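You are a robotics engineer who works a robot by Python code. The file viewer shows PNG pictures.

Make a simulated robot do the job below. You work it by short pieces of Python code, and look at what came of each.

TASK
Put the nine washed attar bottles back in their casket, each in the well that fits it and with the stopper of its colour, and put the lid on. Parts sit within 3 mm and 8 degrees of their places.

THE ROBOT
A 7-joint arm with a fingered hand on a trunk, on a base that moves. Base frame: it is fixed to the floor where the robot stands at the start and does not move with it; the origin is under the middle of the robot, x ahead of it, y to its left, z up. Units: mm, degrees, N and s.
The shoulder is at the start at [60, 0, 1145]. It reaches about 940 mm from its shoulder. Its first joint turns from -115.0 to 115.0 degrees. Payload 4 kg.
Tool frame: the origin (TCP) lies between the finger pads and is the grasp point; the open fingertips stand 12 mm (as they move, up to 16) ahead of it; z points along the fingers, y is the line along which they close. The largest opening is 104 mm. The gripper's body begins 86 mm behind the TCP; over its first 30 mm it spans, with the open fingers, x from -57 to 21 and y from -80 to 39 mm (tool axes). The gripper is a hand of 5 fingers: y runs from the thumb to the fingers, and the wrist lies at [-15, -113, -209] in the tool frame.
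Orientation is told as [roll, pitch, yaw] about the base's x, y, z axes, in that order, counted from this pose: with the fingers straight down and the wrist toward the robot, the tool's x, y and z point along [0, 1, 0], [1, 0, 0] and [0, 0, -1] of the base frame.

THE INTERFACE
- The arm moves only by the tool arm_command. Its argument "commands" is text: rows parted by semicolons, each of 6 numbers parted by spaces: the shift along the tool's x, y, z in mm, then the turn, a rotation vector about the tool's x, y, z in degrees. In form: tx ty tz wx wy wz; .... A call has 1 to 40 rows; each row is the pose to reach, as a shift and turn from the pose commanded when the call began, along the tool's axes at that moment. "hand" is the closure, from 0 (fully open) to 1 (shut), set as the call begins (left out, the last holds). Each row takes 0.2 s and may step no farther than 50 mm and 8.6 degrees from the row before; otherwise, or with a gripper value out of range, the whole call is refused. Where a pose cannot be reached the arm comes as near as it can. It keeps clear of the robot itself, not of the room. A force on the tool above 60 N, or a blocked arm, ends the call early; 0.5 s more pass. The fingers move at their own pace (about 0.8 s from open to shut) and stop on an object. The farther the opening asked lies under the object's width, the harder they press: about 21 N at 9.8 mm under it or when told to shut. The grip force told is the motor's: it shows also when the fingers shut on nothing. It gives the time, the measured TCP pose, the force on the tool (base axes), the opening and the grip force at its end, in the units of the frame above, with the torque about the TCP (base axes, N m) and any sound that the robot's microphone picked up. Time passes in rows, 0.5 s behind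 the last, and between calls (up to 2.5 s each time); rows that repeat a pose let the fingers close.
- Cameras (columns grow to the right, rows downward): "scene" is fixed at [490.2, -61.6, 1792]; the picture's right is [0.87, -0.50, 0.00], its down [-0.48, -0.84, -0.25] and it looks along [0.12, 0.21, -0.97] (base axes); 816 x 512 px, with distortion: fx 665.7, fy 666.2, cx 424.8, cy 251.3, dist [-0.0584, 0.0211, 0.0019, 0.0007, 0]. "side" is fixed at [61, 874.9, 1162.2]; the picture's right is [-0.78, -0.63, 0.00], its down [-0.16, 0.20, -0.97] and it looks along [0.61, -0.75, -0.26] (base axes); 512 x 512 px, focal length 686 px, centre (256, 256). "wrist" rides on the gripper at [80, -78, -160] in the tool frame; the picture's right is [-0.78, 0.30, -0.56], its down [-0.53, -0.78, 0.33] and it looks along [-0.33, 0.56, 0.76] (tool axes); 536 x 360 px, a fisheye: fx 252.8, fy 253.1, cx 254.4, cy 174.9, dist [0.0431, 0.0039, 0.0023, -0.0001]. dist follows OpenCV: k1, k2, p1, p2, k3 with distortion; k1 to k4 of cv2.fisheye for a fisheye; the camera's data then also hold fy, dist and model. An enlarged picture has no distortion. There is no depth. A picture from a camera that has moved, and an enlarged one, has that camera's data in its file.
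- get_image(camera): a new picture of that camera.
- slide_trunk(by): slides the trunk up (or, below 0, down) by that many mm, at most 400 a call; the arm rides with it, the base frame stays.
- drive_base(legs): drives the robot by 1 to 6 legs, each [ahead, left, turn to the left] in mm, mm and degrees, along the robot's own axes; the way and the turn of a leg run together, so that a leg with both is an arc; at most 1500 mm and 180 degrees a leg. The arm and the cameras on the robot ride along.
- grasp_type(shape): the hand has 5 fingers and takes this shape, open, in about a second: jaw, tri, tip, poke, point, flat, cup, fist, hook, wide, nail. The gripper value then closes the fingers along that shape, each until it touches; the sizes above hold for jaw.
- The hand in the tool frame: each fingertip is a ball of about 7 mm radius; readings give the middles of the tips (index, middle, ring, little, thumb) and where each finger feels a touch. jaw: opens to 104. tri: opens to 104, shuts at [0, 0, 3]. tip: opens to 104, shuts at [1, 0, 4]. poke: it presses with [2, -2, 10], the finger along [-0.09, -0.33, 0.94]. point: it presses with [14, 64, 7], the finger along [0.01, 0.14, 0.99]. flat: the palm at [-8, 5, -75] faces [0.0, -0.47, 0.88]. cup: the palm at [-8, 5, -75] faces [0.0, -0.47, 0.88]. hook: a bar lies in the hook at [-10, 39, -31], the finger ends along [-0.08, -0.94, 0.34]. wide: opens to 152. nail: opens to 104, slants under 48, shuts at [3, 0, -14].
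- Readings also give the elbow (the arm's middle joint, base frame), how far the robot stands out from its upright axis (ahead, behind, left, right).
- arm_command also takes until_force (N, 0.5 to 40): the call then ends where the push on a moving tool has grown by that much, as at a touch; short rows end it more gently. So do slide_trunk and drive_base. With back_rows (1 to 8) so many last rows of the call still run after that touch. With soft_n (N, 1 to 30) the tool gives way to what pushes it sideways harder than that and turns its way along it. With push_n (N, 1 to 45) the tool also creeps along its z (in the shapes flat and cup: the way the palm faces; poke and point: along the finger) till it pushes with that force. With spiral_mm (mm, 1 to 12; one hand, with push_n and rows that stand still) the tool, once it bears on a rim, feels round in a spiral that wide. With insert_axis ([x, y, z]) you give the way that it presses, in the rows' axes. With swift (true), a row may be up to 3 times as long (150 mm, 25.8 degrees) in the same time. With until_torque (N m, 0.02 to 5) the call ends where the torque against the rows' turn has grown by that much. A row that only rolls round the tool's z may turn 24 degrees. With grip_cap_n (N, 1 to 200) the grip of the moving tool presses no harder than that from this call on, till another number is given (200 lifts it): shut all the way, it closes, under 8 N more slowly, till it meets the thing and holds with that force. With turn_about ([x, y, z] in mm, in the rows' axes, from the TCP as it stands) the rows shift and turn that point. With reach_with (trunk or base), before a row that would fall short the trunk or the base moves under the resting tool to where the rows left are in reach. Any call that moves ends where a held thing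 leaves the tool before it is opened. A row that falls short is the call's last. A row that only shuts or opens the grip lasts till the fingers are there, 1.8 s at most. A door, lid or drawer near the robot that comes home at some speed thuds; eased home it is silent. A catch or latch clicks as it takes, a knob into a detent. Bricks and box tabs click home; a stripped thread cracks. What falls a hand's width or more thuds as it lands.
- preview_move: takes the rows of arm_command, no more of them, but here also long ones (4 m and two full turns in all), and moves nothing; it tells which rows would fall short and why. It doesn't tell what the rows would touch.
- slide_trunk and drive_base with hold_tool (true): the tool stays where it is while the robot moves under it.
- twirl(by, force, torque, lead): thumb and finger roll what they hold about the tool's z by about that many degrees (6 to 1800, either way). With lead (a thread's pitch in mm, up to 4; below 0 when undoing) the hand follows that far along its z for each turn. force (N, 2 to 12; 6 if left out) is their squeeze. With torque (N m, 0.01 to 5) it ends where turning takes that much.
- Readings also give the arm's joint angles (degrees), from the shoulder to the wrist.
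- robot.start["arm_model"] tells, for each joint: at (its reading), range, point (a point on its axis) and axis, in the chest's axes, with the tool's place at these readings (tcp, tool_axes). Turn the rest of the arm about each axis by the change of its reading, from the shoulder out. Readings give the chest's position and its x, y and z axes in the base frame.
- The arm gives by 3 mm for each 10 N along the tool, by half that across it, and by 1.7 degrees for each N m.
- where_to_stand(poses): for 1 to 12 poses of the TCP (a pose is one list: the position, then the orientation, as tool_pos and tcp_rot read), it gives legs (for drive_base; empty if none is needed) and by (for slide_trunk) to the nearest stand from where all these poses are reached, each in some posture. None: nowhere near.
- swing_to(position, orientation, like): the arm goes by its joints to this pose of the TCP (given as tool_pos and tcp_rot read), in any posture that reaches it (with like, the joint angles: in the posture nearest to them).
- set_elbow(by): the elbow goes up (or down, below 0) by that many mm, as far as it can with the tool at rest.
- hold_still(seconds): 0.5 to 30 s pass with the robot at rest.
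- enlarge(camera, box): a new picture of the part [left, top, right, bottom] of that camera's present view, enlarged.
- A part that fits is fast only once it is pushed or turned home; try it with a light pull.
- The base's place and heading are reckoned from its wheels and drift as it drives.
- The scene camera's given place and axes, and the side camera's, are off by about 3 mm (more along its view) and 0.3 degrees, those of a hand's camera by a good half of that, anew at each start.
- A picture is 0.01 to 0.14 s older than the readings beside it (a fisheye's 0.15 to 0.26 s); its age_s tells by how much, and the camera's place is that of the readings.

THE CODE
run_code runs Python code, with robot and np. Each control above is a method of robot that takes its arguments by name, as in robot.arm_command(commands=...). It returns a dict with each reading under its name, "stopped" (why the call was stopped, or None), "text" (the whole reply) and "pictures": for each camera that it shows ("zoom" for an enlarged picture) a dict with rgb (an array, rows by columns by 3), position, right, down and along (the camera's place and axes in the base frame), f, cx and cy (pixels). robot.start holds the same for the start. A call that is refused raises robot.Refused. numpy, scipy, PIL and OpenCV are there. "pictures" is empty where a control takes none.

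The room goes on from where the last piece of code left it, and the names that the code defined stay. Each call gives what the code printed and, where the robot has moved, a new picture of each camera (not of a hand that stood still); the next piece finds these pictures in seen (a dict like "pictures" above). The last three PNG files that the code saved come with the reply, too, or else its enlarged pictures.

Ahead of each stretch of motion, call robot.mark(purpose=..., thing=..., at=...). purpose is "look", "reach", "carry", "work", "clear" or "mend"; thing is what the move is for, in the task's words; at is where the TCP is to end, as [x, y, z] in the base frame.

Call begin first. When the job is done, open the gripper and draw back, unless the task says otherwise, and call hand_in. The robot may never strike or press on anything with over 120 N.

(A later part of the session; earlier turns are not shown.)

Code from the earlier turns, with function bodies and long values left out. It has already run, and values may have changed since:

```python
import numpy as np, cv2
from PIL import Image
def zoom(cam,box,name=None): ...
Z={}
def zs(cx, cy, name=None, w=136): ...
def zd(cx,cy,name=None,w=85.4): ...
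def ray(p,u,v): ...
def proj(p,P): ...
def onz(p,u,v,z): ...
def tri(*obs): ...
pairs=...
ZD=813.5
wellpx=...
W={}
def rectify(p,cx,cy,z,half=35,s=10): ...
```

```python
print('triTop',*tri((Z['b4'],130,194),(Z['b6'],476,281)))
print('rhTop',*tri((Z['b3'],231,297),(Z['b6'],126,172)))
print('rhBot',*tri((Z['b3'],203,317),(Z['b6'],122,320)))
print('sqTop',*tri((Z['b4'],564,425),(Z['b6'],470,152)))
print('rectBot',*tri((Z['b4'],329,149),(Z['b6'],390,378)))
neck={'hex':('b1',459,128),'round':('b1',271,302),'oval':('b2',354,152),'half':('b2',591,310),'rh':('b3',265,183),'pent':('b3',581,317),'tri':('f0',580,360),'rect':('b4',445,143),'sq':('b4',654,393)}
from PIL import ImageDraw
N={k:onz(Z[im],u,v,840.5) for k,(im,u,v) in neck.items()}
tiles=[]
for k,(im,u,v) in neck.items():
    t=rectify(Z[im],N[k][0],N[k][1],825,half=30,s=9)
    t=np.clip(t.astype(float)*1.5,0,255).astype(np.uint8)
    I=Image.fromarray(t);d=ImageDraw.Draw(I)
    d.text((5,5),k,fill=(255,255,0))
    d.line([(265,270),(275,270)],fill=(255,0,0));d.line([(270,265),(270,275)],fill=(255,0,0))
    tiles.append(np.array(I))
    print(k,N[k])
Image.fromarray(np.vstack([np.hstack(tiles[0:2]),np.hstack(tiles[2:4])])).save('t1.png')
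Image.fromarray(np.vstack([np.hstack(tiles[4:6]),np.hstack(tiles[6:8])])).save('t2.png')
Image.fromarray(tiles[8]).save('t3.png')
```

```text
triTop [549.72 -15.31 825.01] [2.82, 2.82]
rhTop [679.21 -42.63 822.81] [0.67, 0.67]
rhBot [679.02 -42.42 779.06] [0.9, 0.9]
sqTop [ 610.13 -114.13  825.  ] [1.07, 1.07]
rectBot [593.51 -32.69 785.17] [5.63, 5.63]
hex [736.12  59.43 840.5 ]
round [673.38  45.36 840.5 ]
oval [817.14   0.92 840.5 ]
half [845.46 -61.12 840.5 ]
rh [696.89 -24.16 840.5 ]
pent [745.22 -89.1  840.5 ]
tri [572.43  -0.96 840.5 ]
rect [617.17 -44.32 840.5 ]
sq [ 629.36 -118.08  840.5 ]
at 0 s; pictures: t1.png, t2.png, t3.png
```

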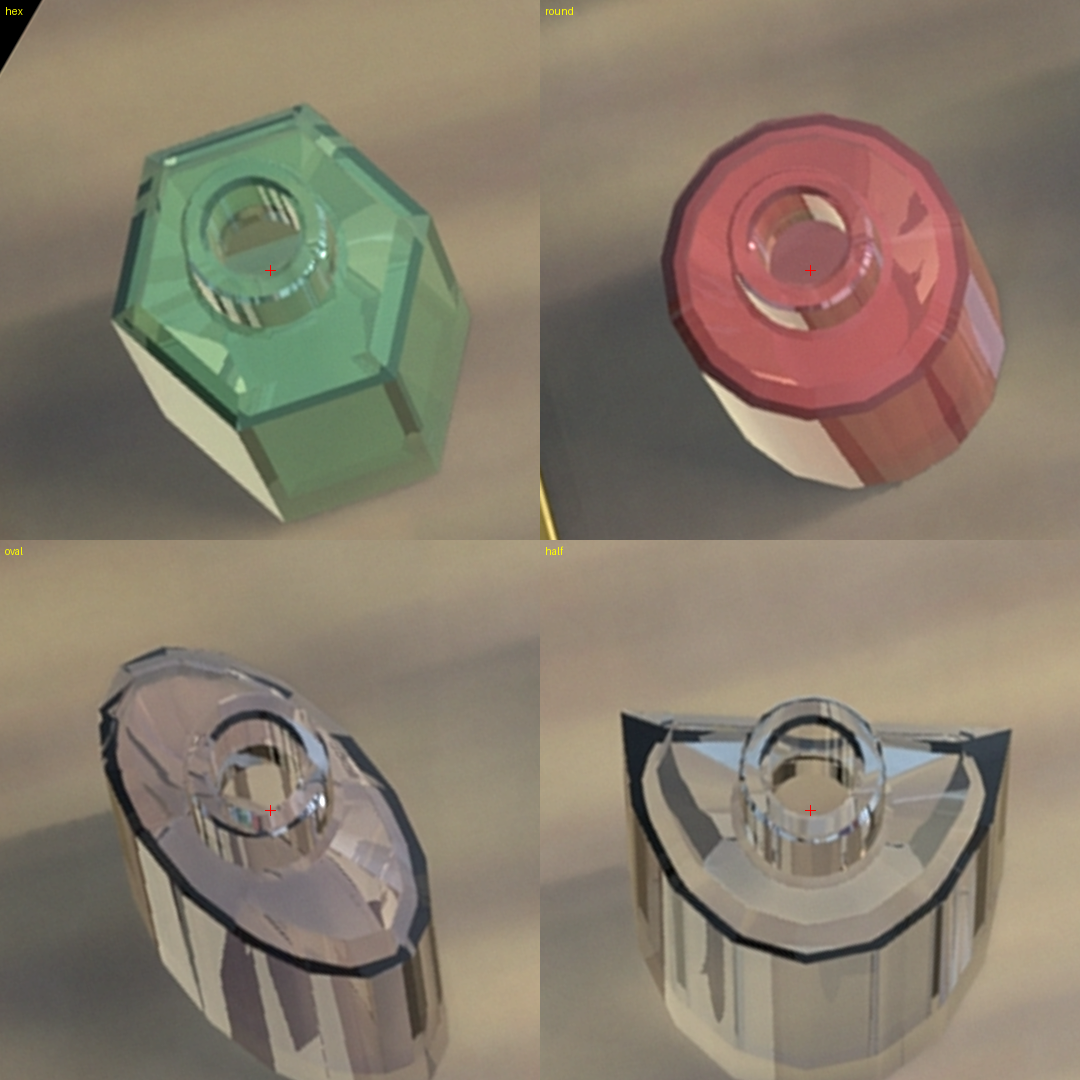

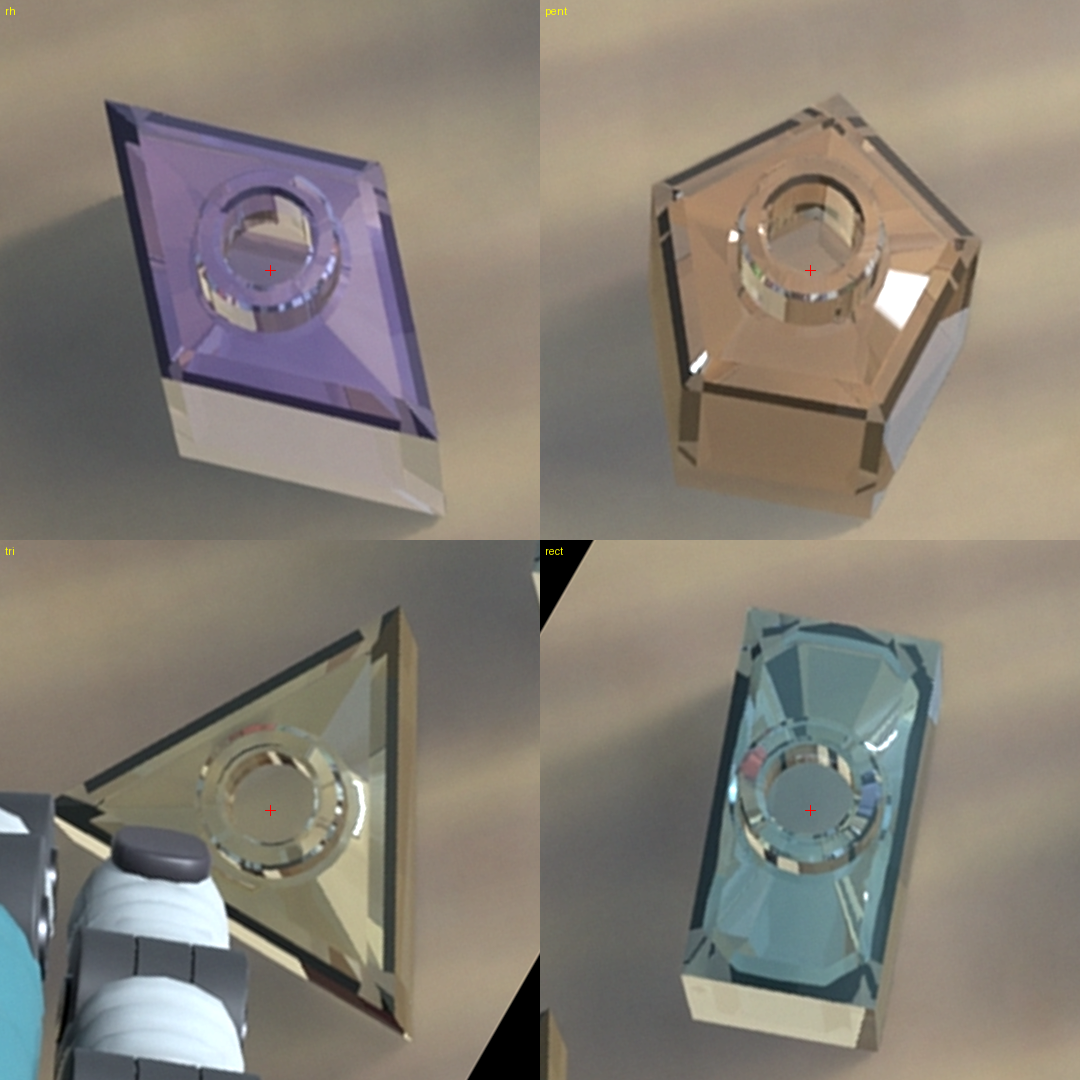

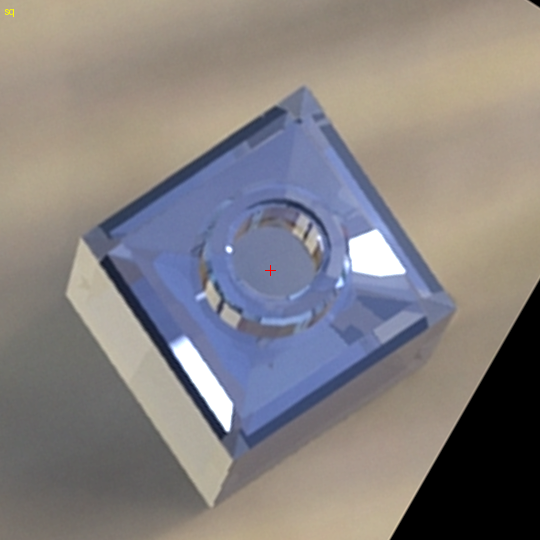

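```python
bp={'hex':([(305,102),(430,217),(395,378),(240,429),(111,319),(148,153)],0,0),
'rh':([(105,100),(382,163),(437,439),(162,378)],0,0),
'pent':([(838,92),(982,238),(884,422),(682,389),(651,185)],540,0),
'tri':([(399,606),(398,1018),(44,808)],0,540),
'rect':([(750,607),(944,642),(877,1010),(682,974)],540,540),
'sq':([(305,86),(456,308),(234,460),(81,238)],0,0),
'half':([(621,711),(1012,729),(808,963)],540,540),
'round':([(662,266),(816,113),(970,266),(816,420)],540,0),
'oval':([(130,660),(402,963)],0,540)}
B={}
for k,(px,ox,oy) in bp.items():
    P=np.array([[N[k][0]-(v-oy-270)/9,N[k][1]-(u-ox-270)/9] for u,v in px]);B[k]=P
    e=np.roll(P,-1,0)-P
    print(k,'mean',P.mean(0),'neck',N[k][:2],'len',np.linalg.norm(e,axis=1),'ang',np.degrees(np.arctan2(e[:,1],e[:,0])))
# table edge
sc0=robot.start['pictures']['scene']
for u,v in [(195,138),(310,255),(440,385),(517,463),(115,203)]:
    print(onz(sc0,u,v,780))
print('wall',onz(sc0,380,5,780),onz(sc0,686,278,780))
print('rack top',[onz(Z['r1'],192,11,826),onz(Z['r1'],98,95,826),onz(Z['r3'],662,408,826)])
print('lid',[onz(Z['l3'],u,v,870) for u,v in [(152,219),(407,10),(638,221),(383,455)]])
print('deck',[onz(Z['c2'],103,202,ZD),onz(Z['c1'],404,52,ZD),onz(Z['c3'],708,217,ZD)])
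print(tri((Z['c3'],766,233),(Z['c6'],151,109)))
t=rectify(Z['l3'],557.66,458.85,870,half=140,s=3.5); Image.fromarray(np.clip(t*1.6,0,255).astype(np.uint8)).save('t1.png')
Z['l4']=zd(262,360,'l4'); Z['l5']=zd(172,455,'l5')
```

```text
hex mean [736.53  59.26] neck [736.12  59.43] len [18.87 18.31 18.13 18.84 18.9  18.34] ang [-132.61  167.74  108.21   49.55  -12.57  -72.  ]
rh mean [696.89 -24.33] neck [696.89 -24.16] len [31.56 31.27 31.3  31.53] ang [-102.81 -168.73   77.49   11.59]
pent mean [745.75 -88.82] neck [745.22 -89.1 ] len [22.79 23.16 22.74 22.93 23.21] ang [-135.4   151.96   80.72    8.64  -63.56]
tri mean [572.36  -2.11] neck [572.43  -0.96] len [45.78 45.73 45.38] ang [179.86  59.32 -60.36]
rect mean [617.37 -44.68] neck [617.17 -44.32] len [21.9  41.56 22.03 41.47] ang [-100.23  169.68   79.54  -10.5 ]
sq mean [ 629.03 -117.97] neck [ 629.36 -118.08] len [29.83 29.89 29.96 30.08] ang [-145.78  124.4    34.57  -55.84]
half mean [846.46 -61.53] neck [845.46 -61.12] len [43.49 34.49 34.87] ang [-92.64 138.92  36.58]
round mean [673.8   44.69] neck [673.38  45.36] len [24.12 24.12 24.2  24.2 ] ang [ -45.19 -134.81  135.     45.  ]
oval mean [816.97   1.36] neck [817.14   0.92] len [45.24 45.24] ang [-138.09   41.91]
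[385.21 519.19 780.  ]
[459.39 246.14 780.  ]
[535.49 -28.41 780.  ]
[ 576.38 -181.35  780.  ]
[223.86 482.08 780.  ]
wall [772.22 586.02 780.  ] [951.47 -79.42 780.  ]
rack top [array([772.78, 439.67, 826.  ]), array([737.9 , 430.29, 826.  ]), array([866.49,  92.34, 826.  ])]
lid [array([420.67, 541.66, 870.  ]), array([637.19, 597.55, 870.  ]), array([696.15, 381.53, 870.  ]), array([477.69, 320.37, 870.  ])]
deck [array([498.25, 285.37, 813.5 ]), array([695.92, 339.12, 813.5 ]), array([749.65, 141.53, 813.5 ])]
(array([761.42, 131.26, 808.55]), [0.28, 0.28])
at 0 s; pictures: t1.png, l4.png, l5.png
```

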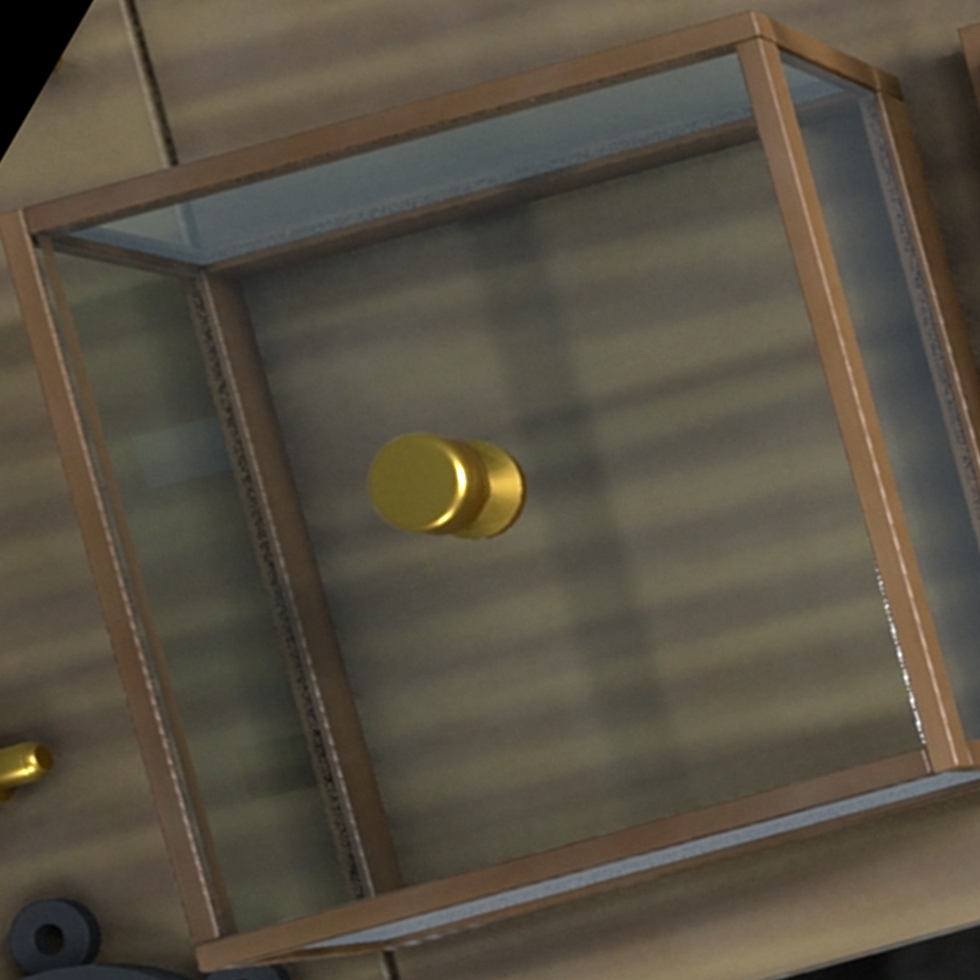

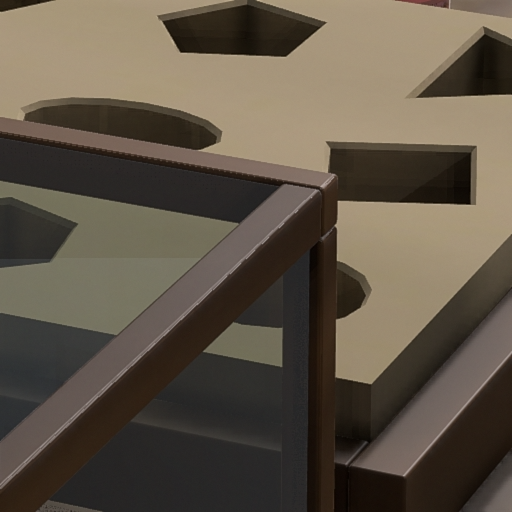

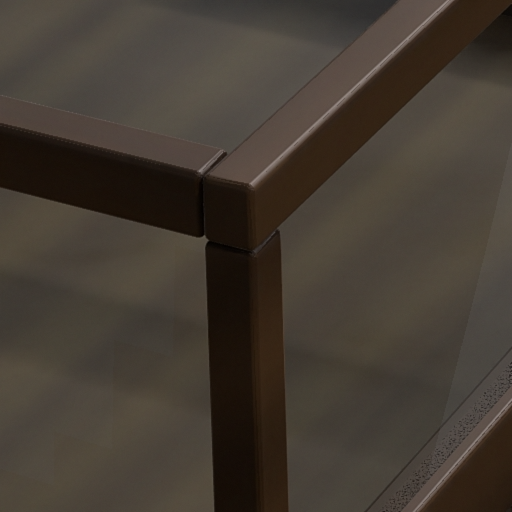

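```python
poses=[[761,416,840,0,0,15],[845,108,840,0,0,15],[846,-61,820,0,0,-3],[691,227,830,0,0,106],[817,1,820,0,0,-48],[624,213,830,0,0,-75],[617,-44,820,0,0,80],[558,459,890,0,0,15],[572,-1,820,0,0,-30],[540,261,830,0,0,15]]
r=robot.where_to_stand(poses=poses);print(r['text'])
for p in poses:
    print(p,robot.where_to_stand(poses=[p])['text'])
```

```text
legs: [[150.0, 75.0, 0.0]]
by: 0.0
[761, 416, 840, 0, 0, 15] legs: [[150.0, 75.0, 0.0]]
by: 0.0
[845, 108, 840, 0, 0, 15] legs: [[150.0, 0.0, 0.0]]
by: 0.0
[846, -61, 820, 0, 0, -3] legs: [[150.0, 0.0, 0.0]]
by: 0.0
[691, 227, 830, 0, 0, 106] legs: [[150.0, 0.0, 0.0]]
by: 0.0
[817, 1, 820, 0, 0, -48] legs: [[150.0, 0.0, 0.0]]
by: 0.0
[624, 213, 830, 0, 0, -75] legs: [[75.0, 0.0, 0.0]]
by: 0.0
[617, -44, 820, 0, 0, 80] legs: [[75.0, 0.0, 0.0]]
by: 0.0
[558, 459, 890, 0, 0, 15] legs: [[75.0, 0.0, 0.0]]
by: 0.0
[572, -1, 820, 0, 0, -30] legs: []
by: 0.0
[540, 261, 830, 0, 0, 15] legs: []
by: 0.0
at 0 s; pictures: scene, wrist, side
```

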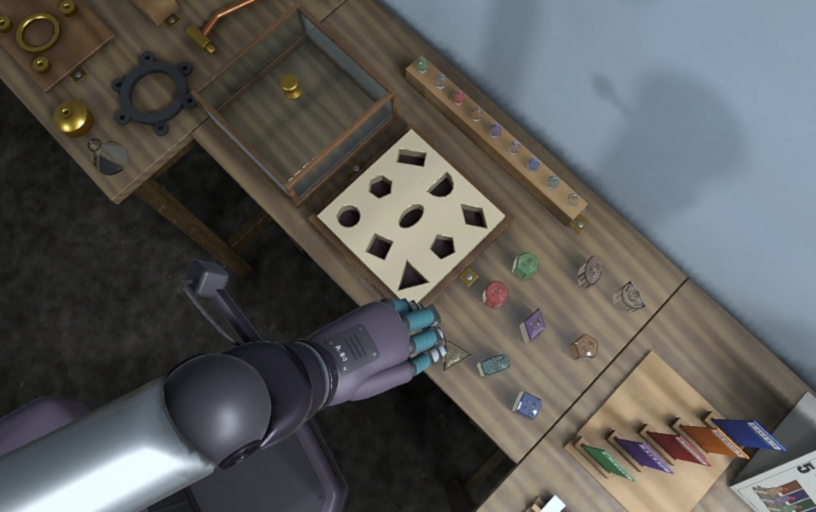

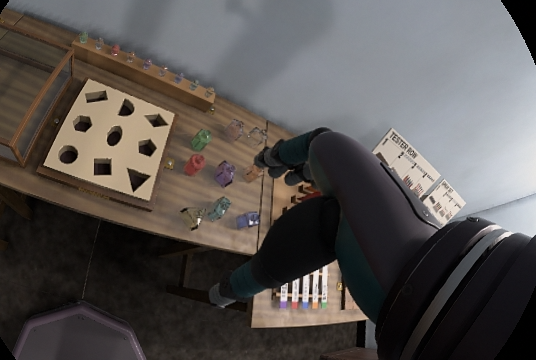

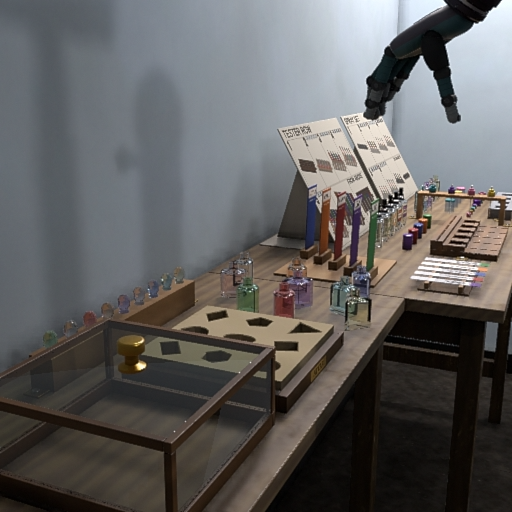

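```python
LOG=[]
def show(r):
    LOG.append(r); 
    print({k:r.get(k) for k in ['stopped','time_s','tool_pos','tcp_rot','force','moment','gripper_width','gripper_force','fingertips']})
    ex=[k for k in r if k not in robot.start and k!='pictures']
    if ex: print({k:r[k] for k in ex})
robot.mark(purpose='reach',thing='attar bottles',at=[619,96,1111])
r=robot.drive_base(legs=[[140,65,0]]);print(r['text'])
r=robot.grasp_type(shape='tri');print(r['text']);LOG.append(r)
```

```text
time_s: 1.8
tool_pos: [618.6, 96.7, 1109.3]
tcp_rot: [-0.1, 0.0, 0.0]
force: [0.8, -0.1, -0.6]
moment: [-0.02, 0.01, -0.02]
gripper_width: 103.8
gripper_force: 0.0
shape: jaw
fingertips: [[6.9, 58.5, 3.5], [-11.0, 59.3, 3.9], [-27.5, 58.8, 0.2], [-42.7, 56.3, -19.1], [0.1, -58.8, 2.0]]
joint angles: [-16.4, 0.4, -13.5, 119.6, -4.4, 23.1, 6.3]
elbow: [201.5, 65.8, 1495.8]
trunk travel left (down, up): [-725.0, 265.0]
robot x, y, heading: [136.4, 64.8, 0.2]
stands out: [556.0, 276.0, 276.0, 276.0]
chest position: [139.9, 66.7, 1145.3]
chest axes: [[1.0, 0.0012, -0.001], [-0.0012, 1.0, -0.0008], [0.001, 0.0008, 1.0]]
time_s: 2.7
tool_pos: [618.4, 96.6, 1109.5]
tcp_rot: [-0.1, 0.0, 0.0]
force: [-0.4, 0.7, 0.0]
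moment: [0.0, 0.01, -0.01]
gripper_width: 102.2
gripper_force: 0.1
shape: tri
fingertips: [[9.0, 58.4, 2.0], [-8.8, 58.9, 4.2], [-25.2, -7.2, -51.9], [-36.4, -9.7, -56.6], [0.1, -58.8, 2.0]]
joint angles: [-16.4, 0.3, -13.5, 119.7, -4.4, 23.1, 6.4]
elbow: [201.5, 65.8, 1495.8]
trunk travel left (down, up): [-725.0, 265.0]
robot x, y, heading: [136.7, 64.9, 0.2]
stands out: [555.0, 276.0, 276.0, 276.0]
chest position: [139.9, 66.7, 1145.3]
chest axes: [[1.0, 0.0012, -0.0007], [-0.0012, 1.0, -0.0007], [0.0007, 0.0007, 1.0]]
at 3 s; pictures: scene, wrist, side
```

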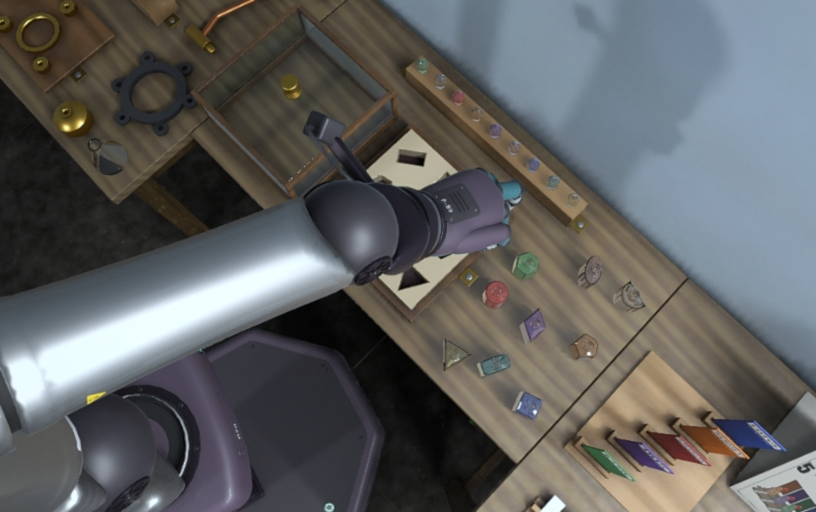

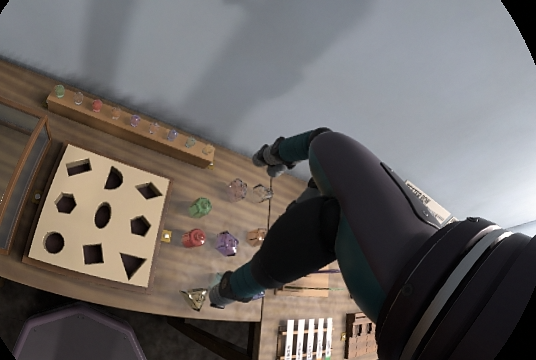

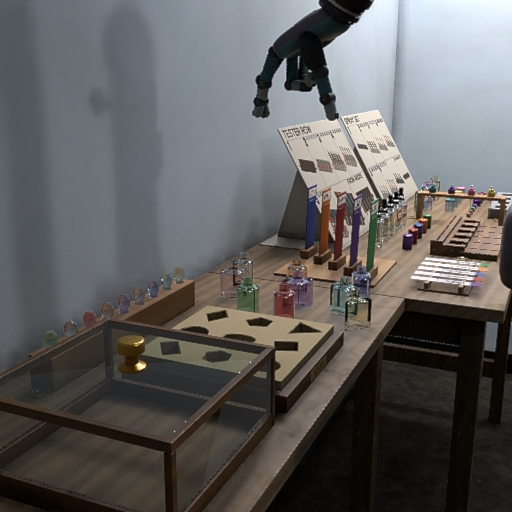

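```python
Z['h1']=zoom('side',[240,15,350,125],'h1')
Z['w1']=zoom('wrist',[20,135,180,295],'w1')
Z['w1b']=zoom('wrist',[170,130,310,320],'w1b')
for k in ['w1','w1b']: print({a:(b if a!='rgb' else b.shape) for a,b in Z[k].items()})
print({a:(b if a!='rgb' else b.shape) for a,b in seen['wrist'].items()})
```

```text
{'position': array([ 541. ,  178.6, 1271.7]), 'right': array([ 0.3 , -0.77,  0.56]), 'down': array([-0.78, -0.54, -0.33]), 'along': array([ 0.56, -0.34, -0.76]), 'f': 504.4, 'cx': 689.2, 'cy': 145.3, 'age_s': 0.222, 'rgb': (536, 536, 3)}
{'position': array([ 541. ,  178.6, 1271.7]), 'right': array([ 0.3 , -0.77,  0.56]), 'down': array([-0.78, -0.54, -0.33]), 'along': array([ 0.56, -0.34, -0.76]), 'f': 635.3, 'cx': 311.2, 'cy': 117.5, 'age_s': 0.222, 'rgb': (536, 536, 3)}
{'position': array([ 541. ,  178.6, 1271.7]), 'right': array([ 0.3 , -0.77,  0.56]), 'down': array([-0.78, -0.54, -0.33]), 'along': array([ 0.56, -0.34, -0.76]), 'f': 252.8, 'cx': 254.4, 'cy': 174.9, 'fy': 253.1, 'dist': array([ 0.04,  0.  ,  0.  , -0.  ]), 'model': 'fisheye', 'age_s': 0.222, 'rgb': (360, 536, 3)}
at 3 s; pictures: h1.png, w1.png, w1b.png
```

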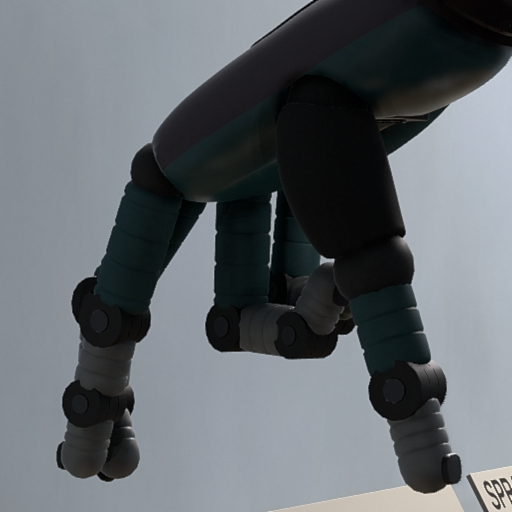

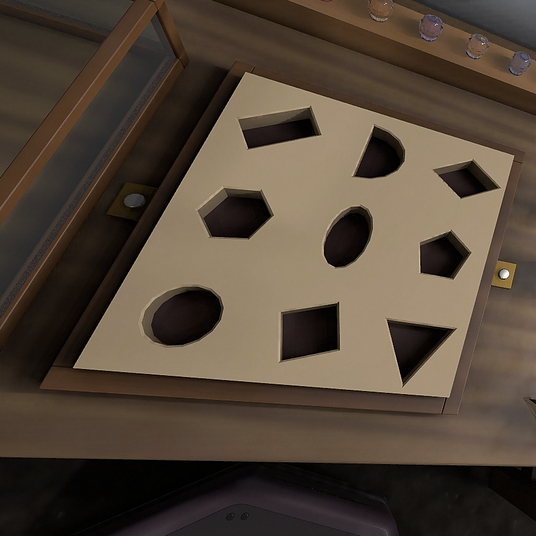

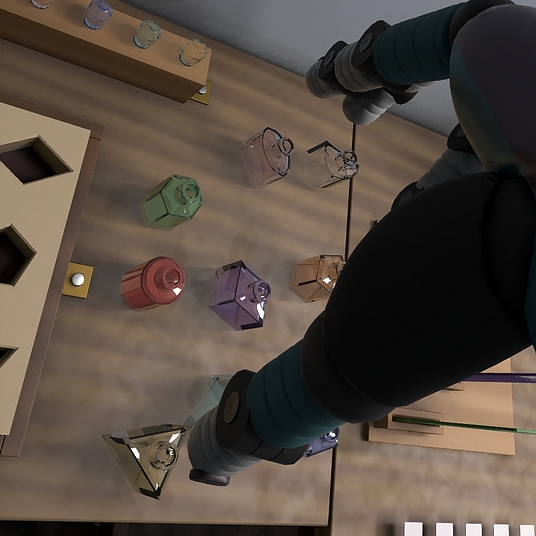

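```python
from scipy.optimize import least_squares
from scipy.spatial.transform import Rotation as Rot
from scipy.ndimage import map_coordinates, gaussian_filter
Z['c7']=zs(412,290,'c7')
def zoomat(cam,P,w,name=None,base=None):
    base=base or robot.get_image(camera=cam)['pictures'][cam]
    uv=proj(base,P).mean(0)
    H,Wd=base['rgb'].shape[:2]
    h=w if cam!='scene' else w*510/816
    u=np.clip(uv[0],w/2,Wd-w/2);v=np.clip(uv[1],h/2,H-h/2)
    return zoom(cam,[u-w/2,v-h/2,u+w/2,v+h/2],name)
def P3(P,z): 
    P=np.atleast_2d(P); return np.c_[P[:,:2],np.full(len(P),z)]
def overlay(p,polys,name=None,scale=1,gain=1.0,pts=()):
    im=np.clip(p['rgb'].astype(float)*gain,0,255).astype(np.uint8)
    if scale!=1: im=cv2.resize(im,None,fx=scale,fy=scale,interpolation=cv2.INTER_CUBIC)
    im=np.ascontiguousarray(im)
    for Q in polys:
        col=(255,0,0)
        if isinstance(Q,tuple): Q,col=Q
        uv=(proj(p,Q)+0.5)*scale-0.5
        cv2.polylines(im,[np.round(uv*16).astype(np.int32)],True,col,1,cv2.LINE_AA,4)
    for Q in pts:
        uv=(proj(p,Q)[0]+0.5)*scale-0.5
        cv2.drawMarker(im,tuple(int(round(x)) for x in uv),(0,255,255),cv2.MARKER_CROSS,9,1)
    if name: Image.fromarray(im).save(name+'.png')
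    return im
def circ(c,r,z,n=32):
    a=np.linspace(0,2*np.pi,n,endpoint=False); return np.c_[c[0]+r*np.cos(a),c[1]+r*np.sin(a),np.full(n,z)]
overlay(Z['w1'],[P3(W[k],ZD) for k in W],'t1',scale=2)
overlay(Z['w1b'],[P3(B[k],825) for k in B if k not in('oval','round','half')]+[circ(N[k],8,840.5) for k in N],'t2',scale=2)
```

```text
at 3 s; pictures: c7.png, t1.png, t2.png
```

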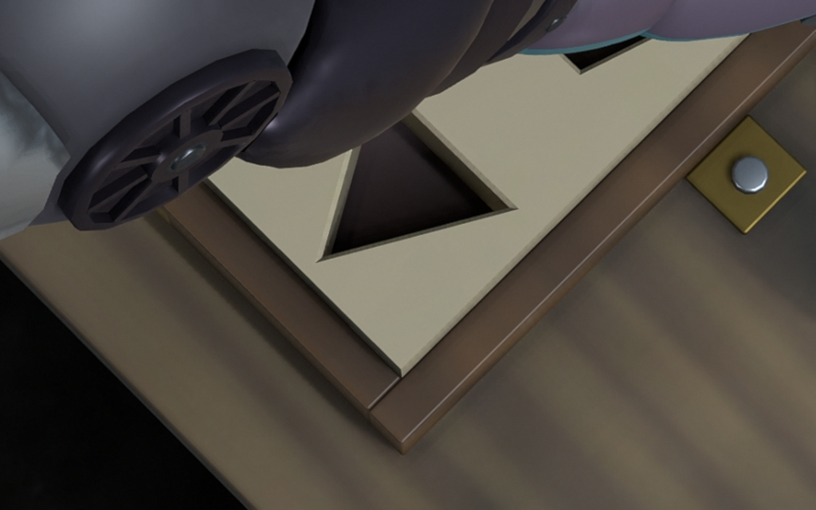

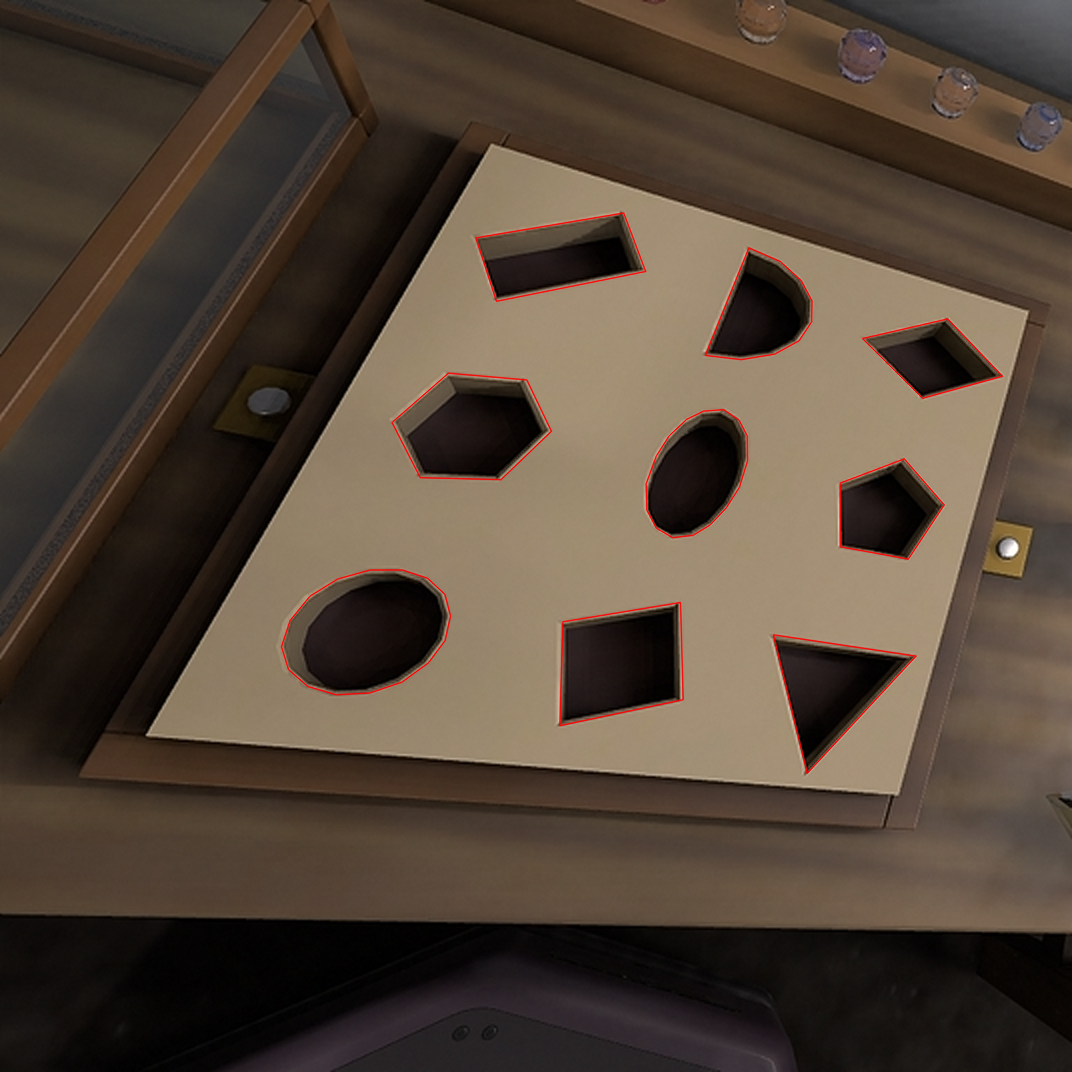

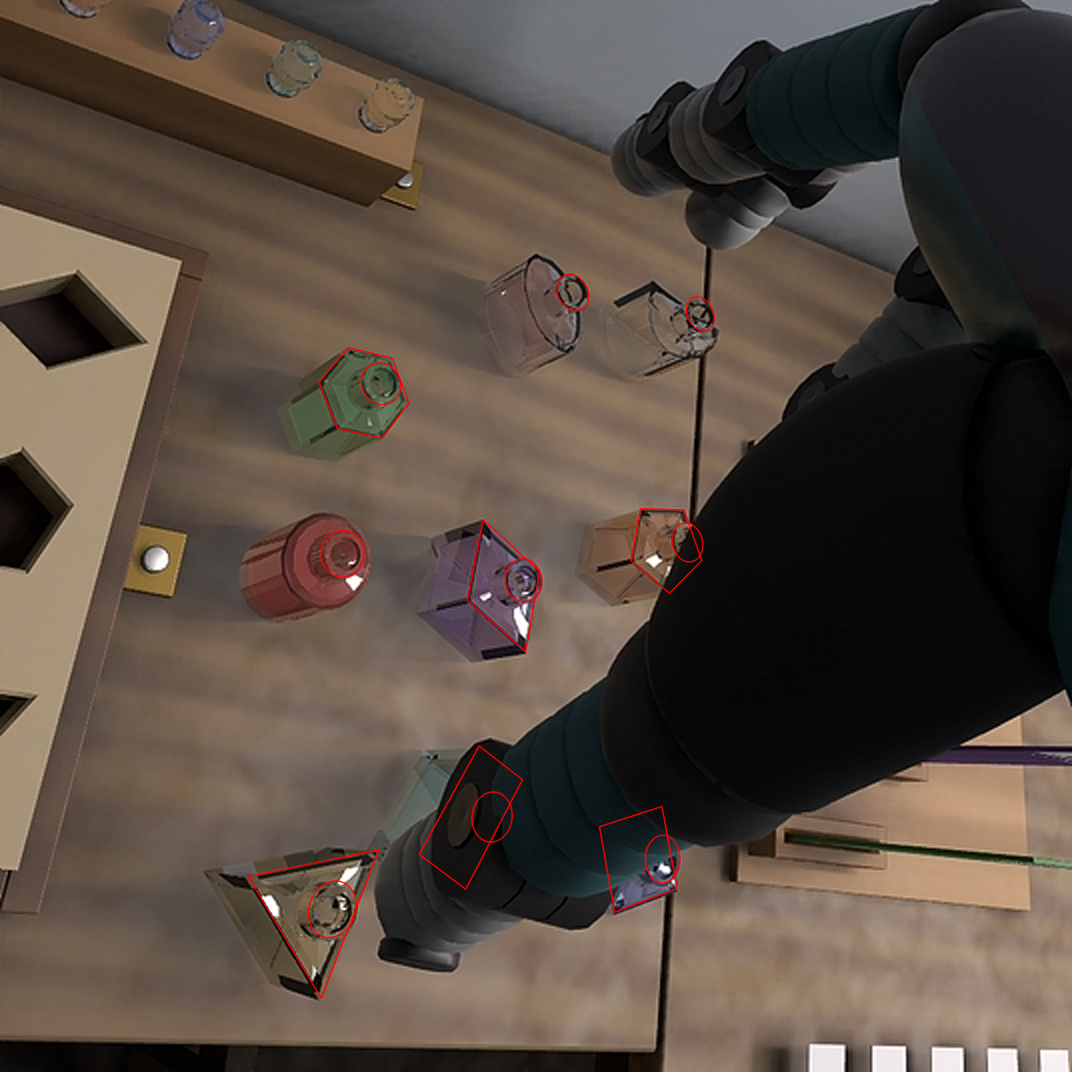

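```python
R0=np.array([[0,1,0],[1,0,0],[0,0,-1.]]).T
def RT(rpy): return Rot.from_euler('xyz',rpy,degrees=True).as_matrix()@R0
def ball(p,c,r,n=32):
    d=np.array(c)-p['position'];d/=np.linalg.norm(d);a=np.cross(d,[0,0.1,1]);a/=np.linalg.norm(a);b=np.cross(d,a)
    t=np.linspace(0,2*np.pi,n,endpoint=False);return c+r*(np.outer(np.cos(t),a)+np.outer(np.sin(t),b))
r=LOG[-1]
Rm=RT(r['tcp_rot']);pm=np.array(r['tool_pos'])
tips=pm+np.array(r['fingertips'])@Rm.T
overlay(Z['h1'],[ball(Z['h1'],t,7) for t in tips],'t1',scale=2,gain=1.6)
overlay(Z['w1b'],[ball(Z['w1b'],t,7) for t in tips],'t2',scale=2,gain=1.6)
w=seen['wrist']
for w,rr in [(robot.start['pictures']['wrist'],robot.start),(seen['wrist'],r)]:
    Rm=RT(rr['tcp_rot'])
    print(Rm.T@(w['position']-rr['tool_pos']),np.round(Rm.T@w['right'],4).tolist(),np.round(Rm.T@w['along'],4).tolist())
print(tri((Z['h1'],427,468),(Z['w1b'],213,452)),tips[4])
print(tri((Z['h1'],85,455),(Z['w1b'],324,78)),tips[0])
print(tri((Z['h1'],116,456),(Z['w1b'],361,107)),tips[1])
print('deck4',onz(Z['c7'],401,372,ZD))
```

```text
[  81.78  -78.54 -159.74] [-0.7758, 0.2961, -0.5571] [-0.3342, 0.5563, 0.7608]
[  81.72  -77.4  -162.34] [-0.7748, 0.2975, -0.5577] [-0.3341, 0.5565, 0.7608]
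(array([ 558.89,   99.42, 1107.3 ]), [1.81, 1.81]) [ 559.6   96.7 1107.5]
(array([ 679.22,  106.58, 1106.67]), [0.15, 0.15]) [ 676.8   105.6  1107.48]
(array([ 680.6 ,   88.24, 1105.2 ]), [0.79, 0.79]) [ 677.3    87.79 1105.32]
deck4 [551.81  87.19 813.5 ]
at 3 s; pictures: t1.png, t2.png
```

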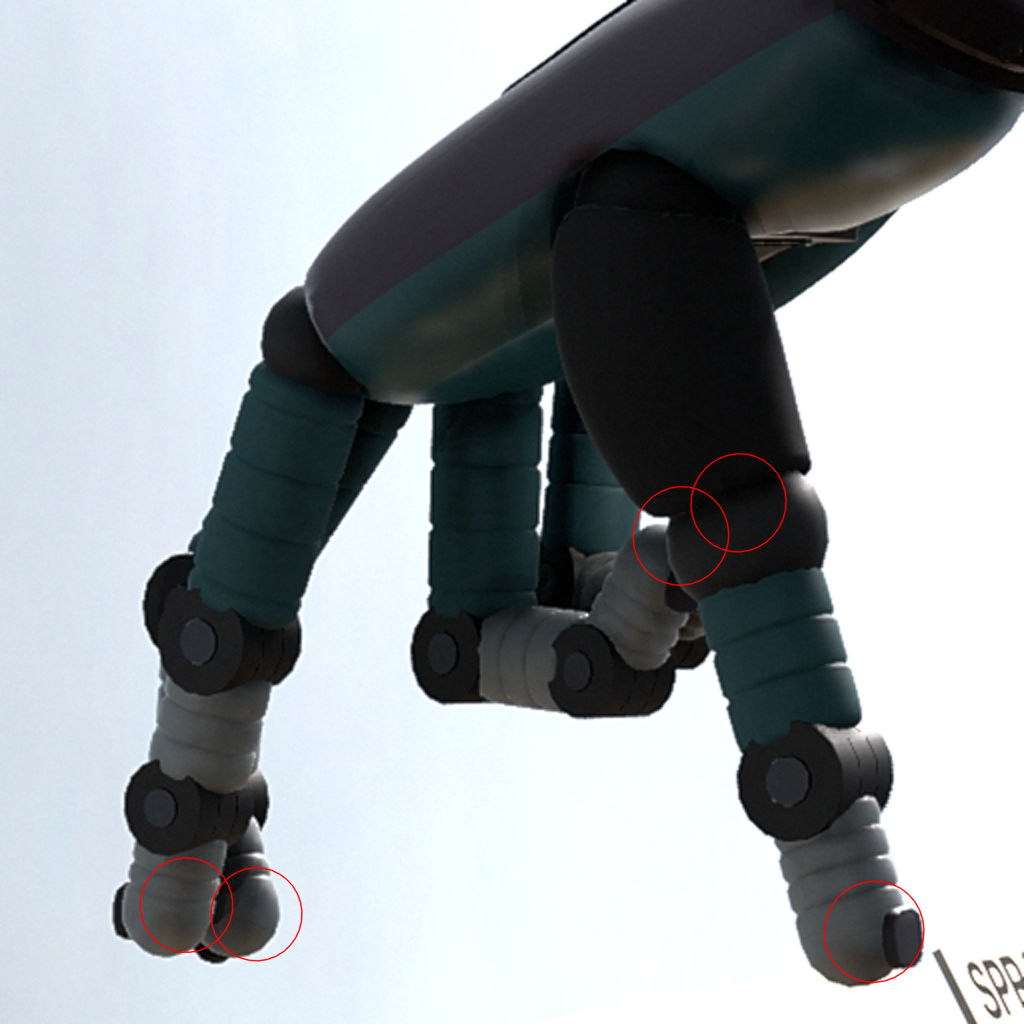

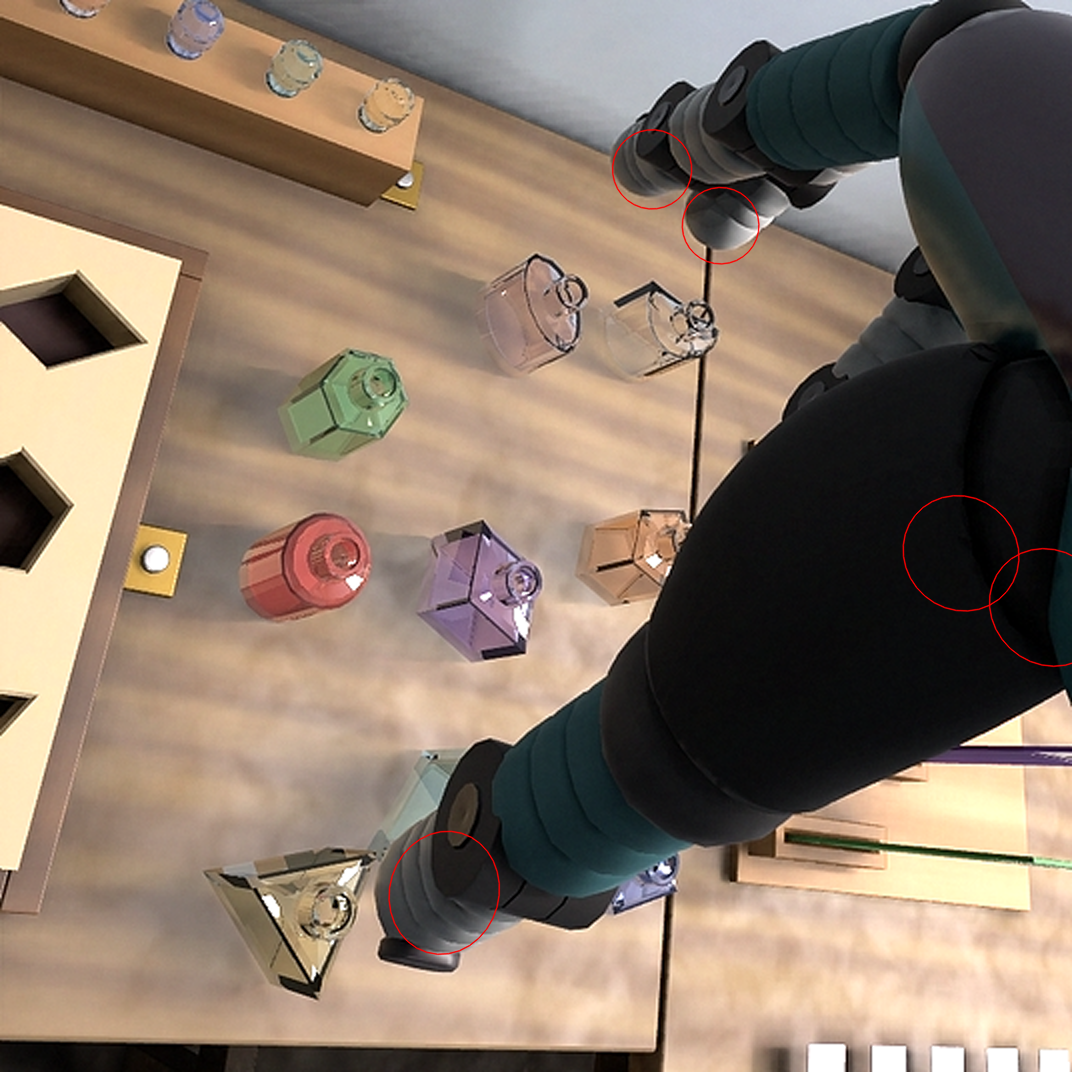

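```python
def depth_on_vertical(p,xy,u,v):
    o,d=ray(p,u,v); t=np.dot(np.array(xy)-o[:2],d[:2])/np.dot(d[:2],d[:2]); X=o+t*d; return X, np.linalg.norm(X[:2]-xy)
for im,a,b in [('c1',(335,171),(336,203)),('c1',(226,327),(231,356)),('c3',(443,148),(450,176)),('c3',(570,173),(560,198)),('c2',(450,306),(455,329))]:
    T=onz(Z[im],*a,812.3); print(T,depth_on_vertical(Z[im],T[:2],*b))
im=np.clip(Z['c1']['rgb'].astype(float)*3.5,0,255).astype(np.uint8);Image.fromarray(im).save('t1.png')
Z['w1c']=zoomat('wrist',P3(W['hex'],ZD),50,base=seen['wrist']);Image.fromarray(np.clip(Z['w1c']['rgb'].astype(float)*3,0,255).astype(np.uint8)).save('t2.png')

class S: pass
S.p=np.array([618.9,96.4,1110.5]); S.R=RT([-0.1,0,-0.05])
def plan(wps,vmax=40,v0=10,vend=5,acc=12,rad=35,wmax=7.5,p0=None,Rs=None):
    """wps: list of (pos,rpy). returns list of (p,R) on a rounded path; the turn is spread over the way"""
    P=[S.p if p0 is None else p0]+[np.array(w[0],float) for w in wps]
    Rr=[S.R if Rs is None else Rs]+[RT(w[1]) if np.size(w[1])==3 else (RT([0,0,w[1]]) if np.size(w[1])==1 else np.array(w[1])) for w in wps]
    Rb=Rr[0]
    Q=[np.r_[p,Rot.from_matrix(R@Rb.T).as_rotvec(degrees=True)*vmax/wmax] for p,R in zip(P,Rr)]
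    Q=[q for i,q in enumerate(Q) if i==0 or np.linalg.norm(q-Q[i-1])>1e-6]
    if len(Q)==1: return [(P[0],Rr[0])]
    pts=[Q[0]]
    for i in range(1,len(Q)-1):
        a,b,c=Q[i-1],Q[i],Q[i+1]
        la,lc=np.linalg.norm(a-b),np.linalg.norm(c-b)
        ra=min(rad,la*0.5);rc=min(rad,lc*0.5)
        A=b+(a-b)*ra/la;C=b+(c-b)*rc/lc
        for t in np.linspace(0,1,12): pts.append((1-t)**2*A+2*t*(1-t)*b+t*t*C)
    pts.append(Q[-1]);pts=np.array(pts)
    dl=np.maximum(np.linalg.norm(np.diff(pts[:,:3],axis=0),axis=1),np.linalg.norm(np.diff(pts[:,3:],axis=0),axis=1))+1e-9
    s=np.r_[0,np.cumsum(dl)];L=s[-1]
    n=1
    while True:
        i=np.arange(n);st=np.minimum(np.minimum(v0+acc*i,vend+acc*(n-1-i)),vmax)
        if st.sum()>=L: break
        n+=1
    ss=np.cumsum(st)*L/st.sum()
    out=[]
    for x in ss:
        q=np.array([np.interp(x,s,pts[:,j]) for j in range(6)])
        out.append((q[:3],Rot.from_rotvec(q[3:]*wmax/vmax,degrees=True).as_matrix()@Rb))
    return out
def rows(poses):
    return '; '.join(' '.join('%.3f'%x for x in np.r_[S.R.T@(p-S.p),Rot.from_matrix(S.R.T@R).as_rotvec(degrees=True)]) for p,R in poses)
def camtool(w):
    Rc=np.stack([w['right'],w['down'],w['along']],1); return Rc,np.array(w['position'])
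def run(poses,quiet=False,**kw):
    r=robot.arm_command(commands=rows(poses),**kw); LOG.append(r)
    S.p,S.R=poses[-1][0].copy(),poses[-1][1].copy()
    r['cmd']=(S.p.copy(),S.R.copy())
    if not quiet:
        print('cmd',S.p,Rot.from_matrix(S.R@R0.T).as_euler('xyz',degrees=True),'n',len(poses))
        print('  ',{k:r.get(k) for k in r if k not in ('pictures','text','cmd','shape','elbow','trunk travel left (down, up)','robot x, y, heading','stands out','chest position','chest axes','joint angles')})
    return r
def go(wps,hand=None,hold=0,kw={},**k):
    ps=plan(wps,**k); ps+= [ps[-1]]*hold
    a=dict(kw)
    if hand is not None: a['hand']=hand
    return run(ps,**a)
ps=plan([([629,-118,900],34.4),([629,-118,856],34.4)])
print(len(ps));print(robot.preview_move(commands=rows(ps))['text'])
```

```text
[663.47 319.06 812.3 ] (array([662.99, 319.28, 790.57]), np.float64(0.525042049521214))
[617.16 295.04 812.3 ] (array([617.13, 295.05, 790.63]), np.float64(0.030648489315852026))
[700.45 191.76 812.3 ] (array([702.76, 189.81, 790.54]), np.float64(3.0304678695232794))
[725.36 169.62 812.3 ] (array([724.78, 170.21, 790.35]), np.float64(0.822771285589408))
[562.26 216.89 812.3 ] (array([561.98, 216.96, 790.54]), np.float64(0.28727502038500924))
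12
every row is in reach
fingertips at the last pose, as now bent (base frame): [[671.0, -78.0, 853.0], [682.0, -92.0, 852.0], [636.0, -143.0, 908.0], [641.0, -153.0, 912.0], [579.0, -151.0, 854.0]]
at 3 s; pictures: scene, wrist, side, t1.png, t2.png
```

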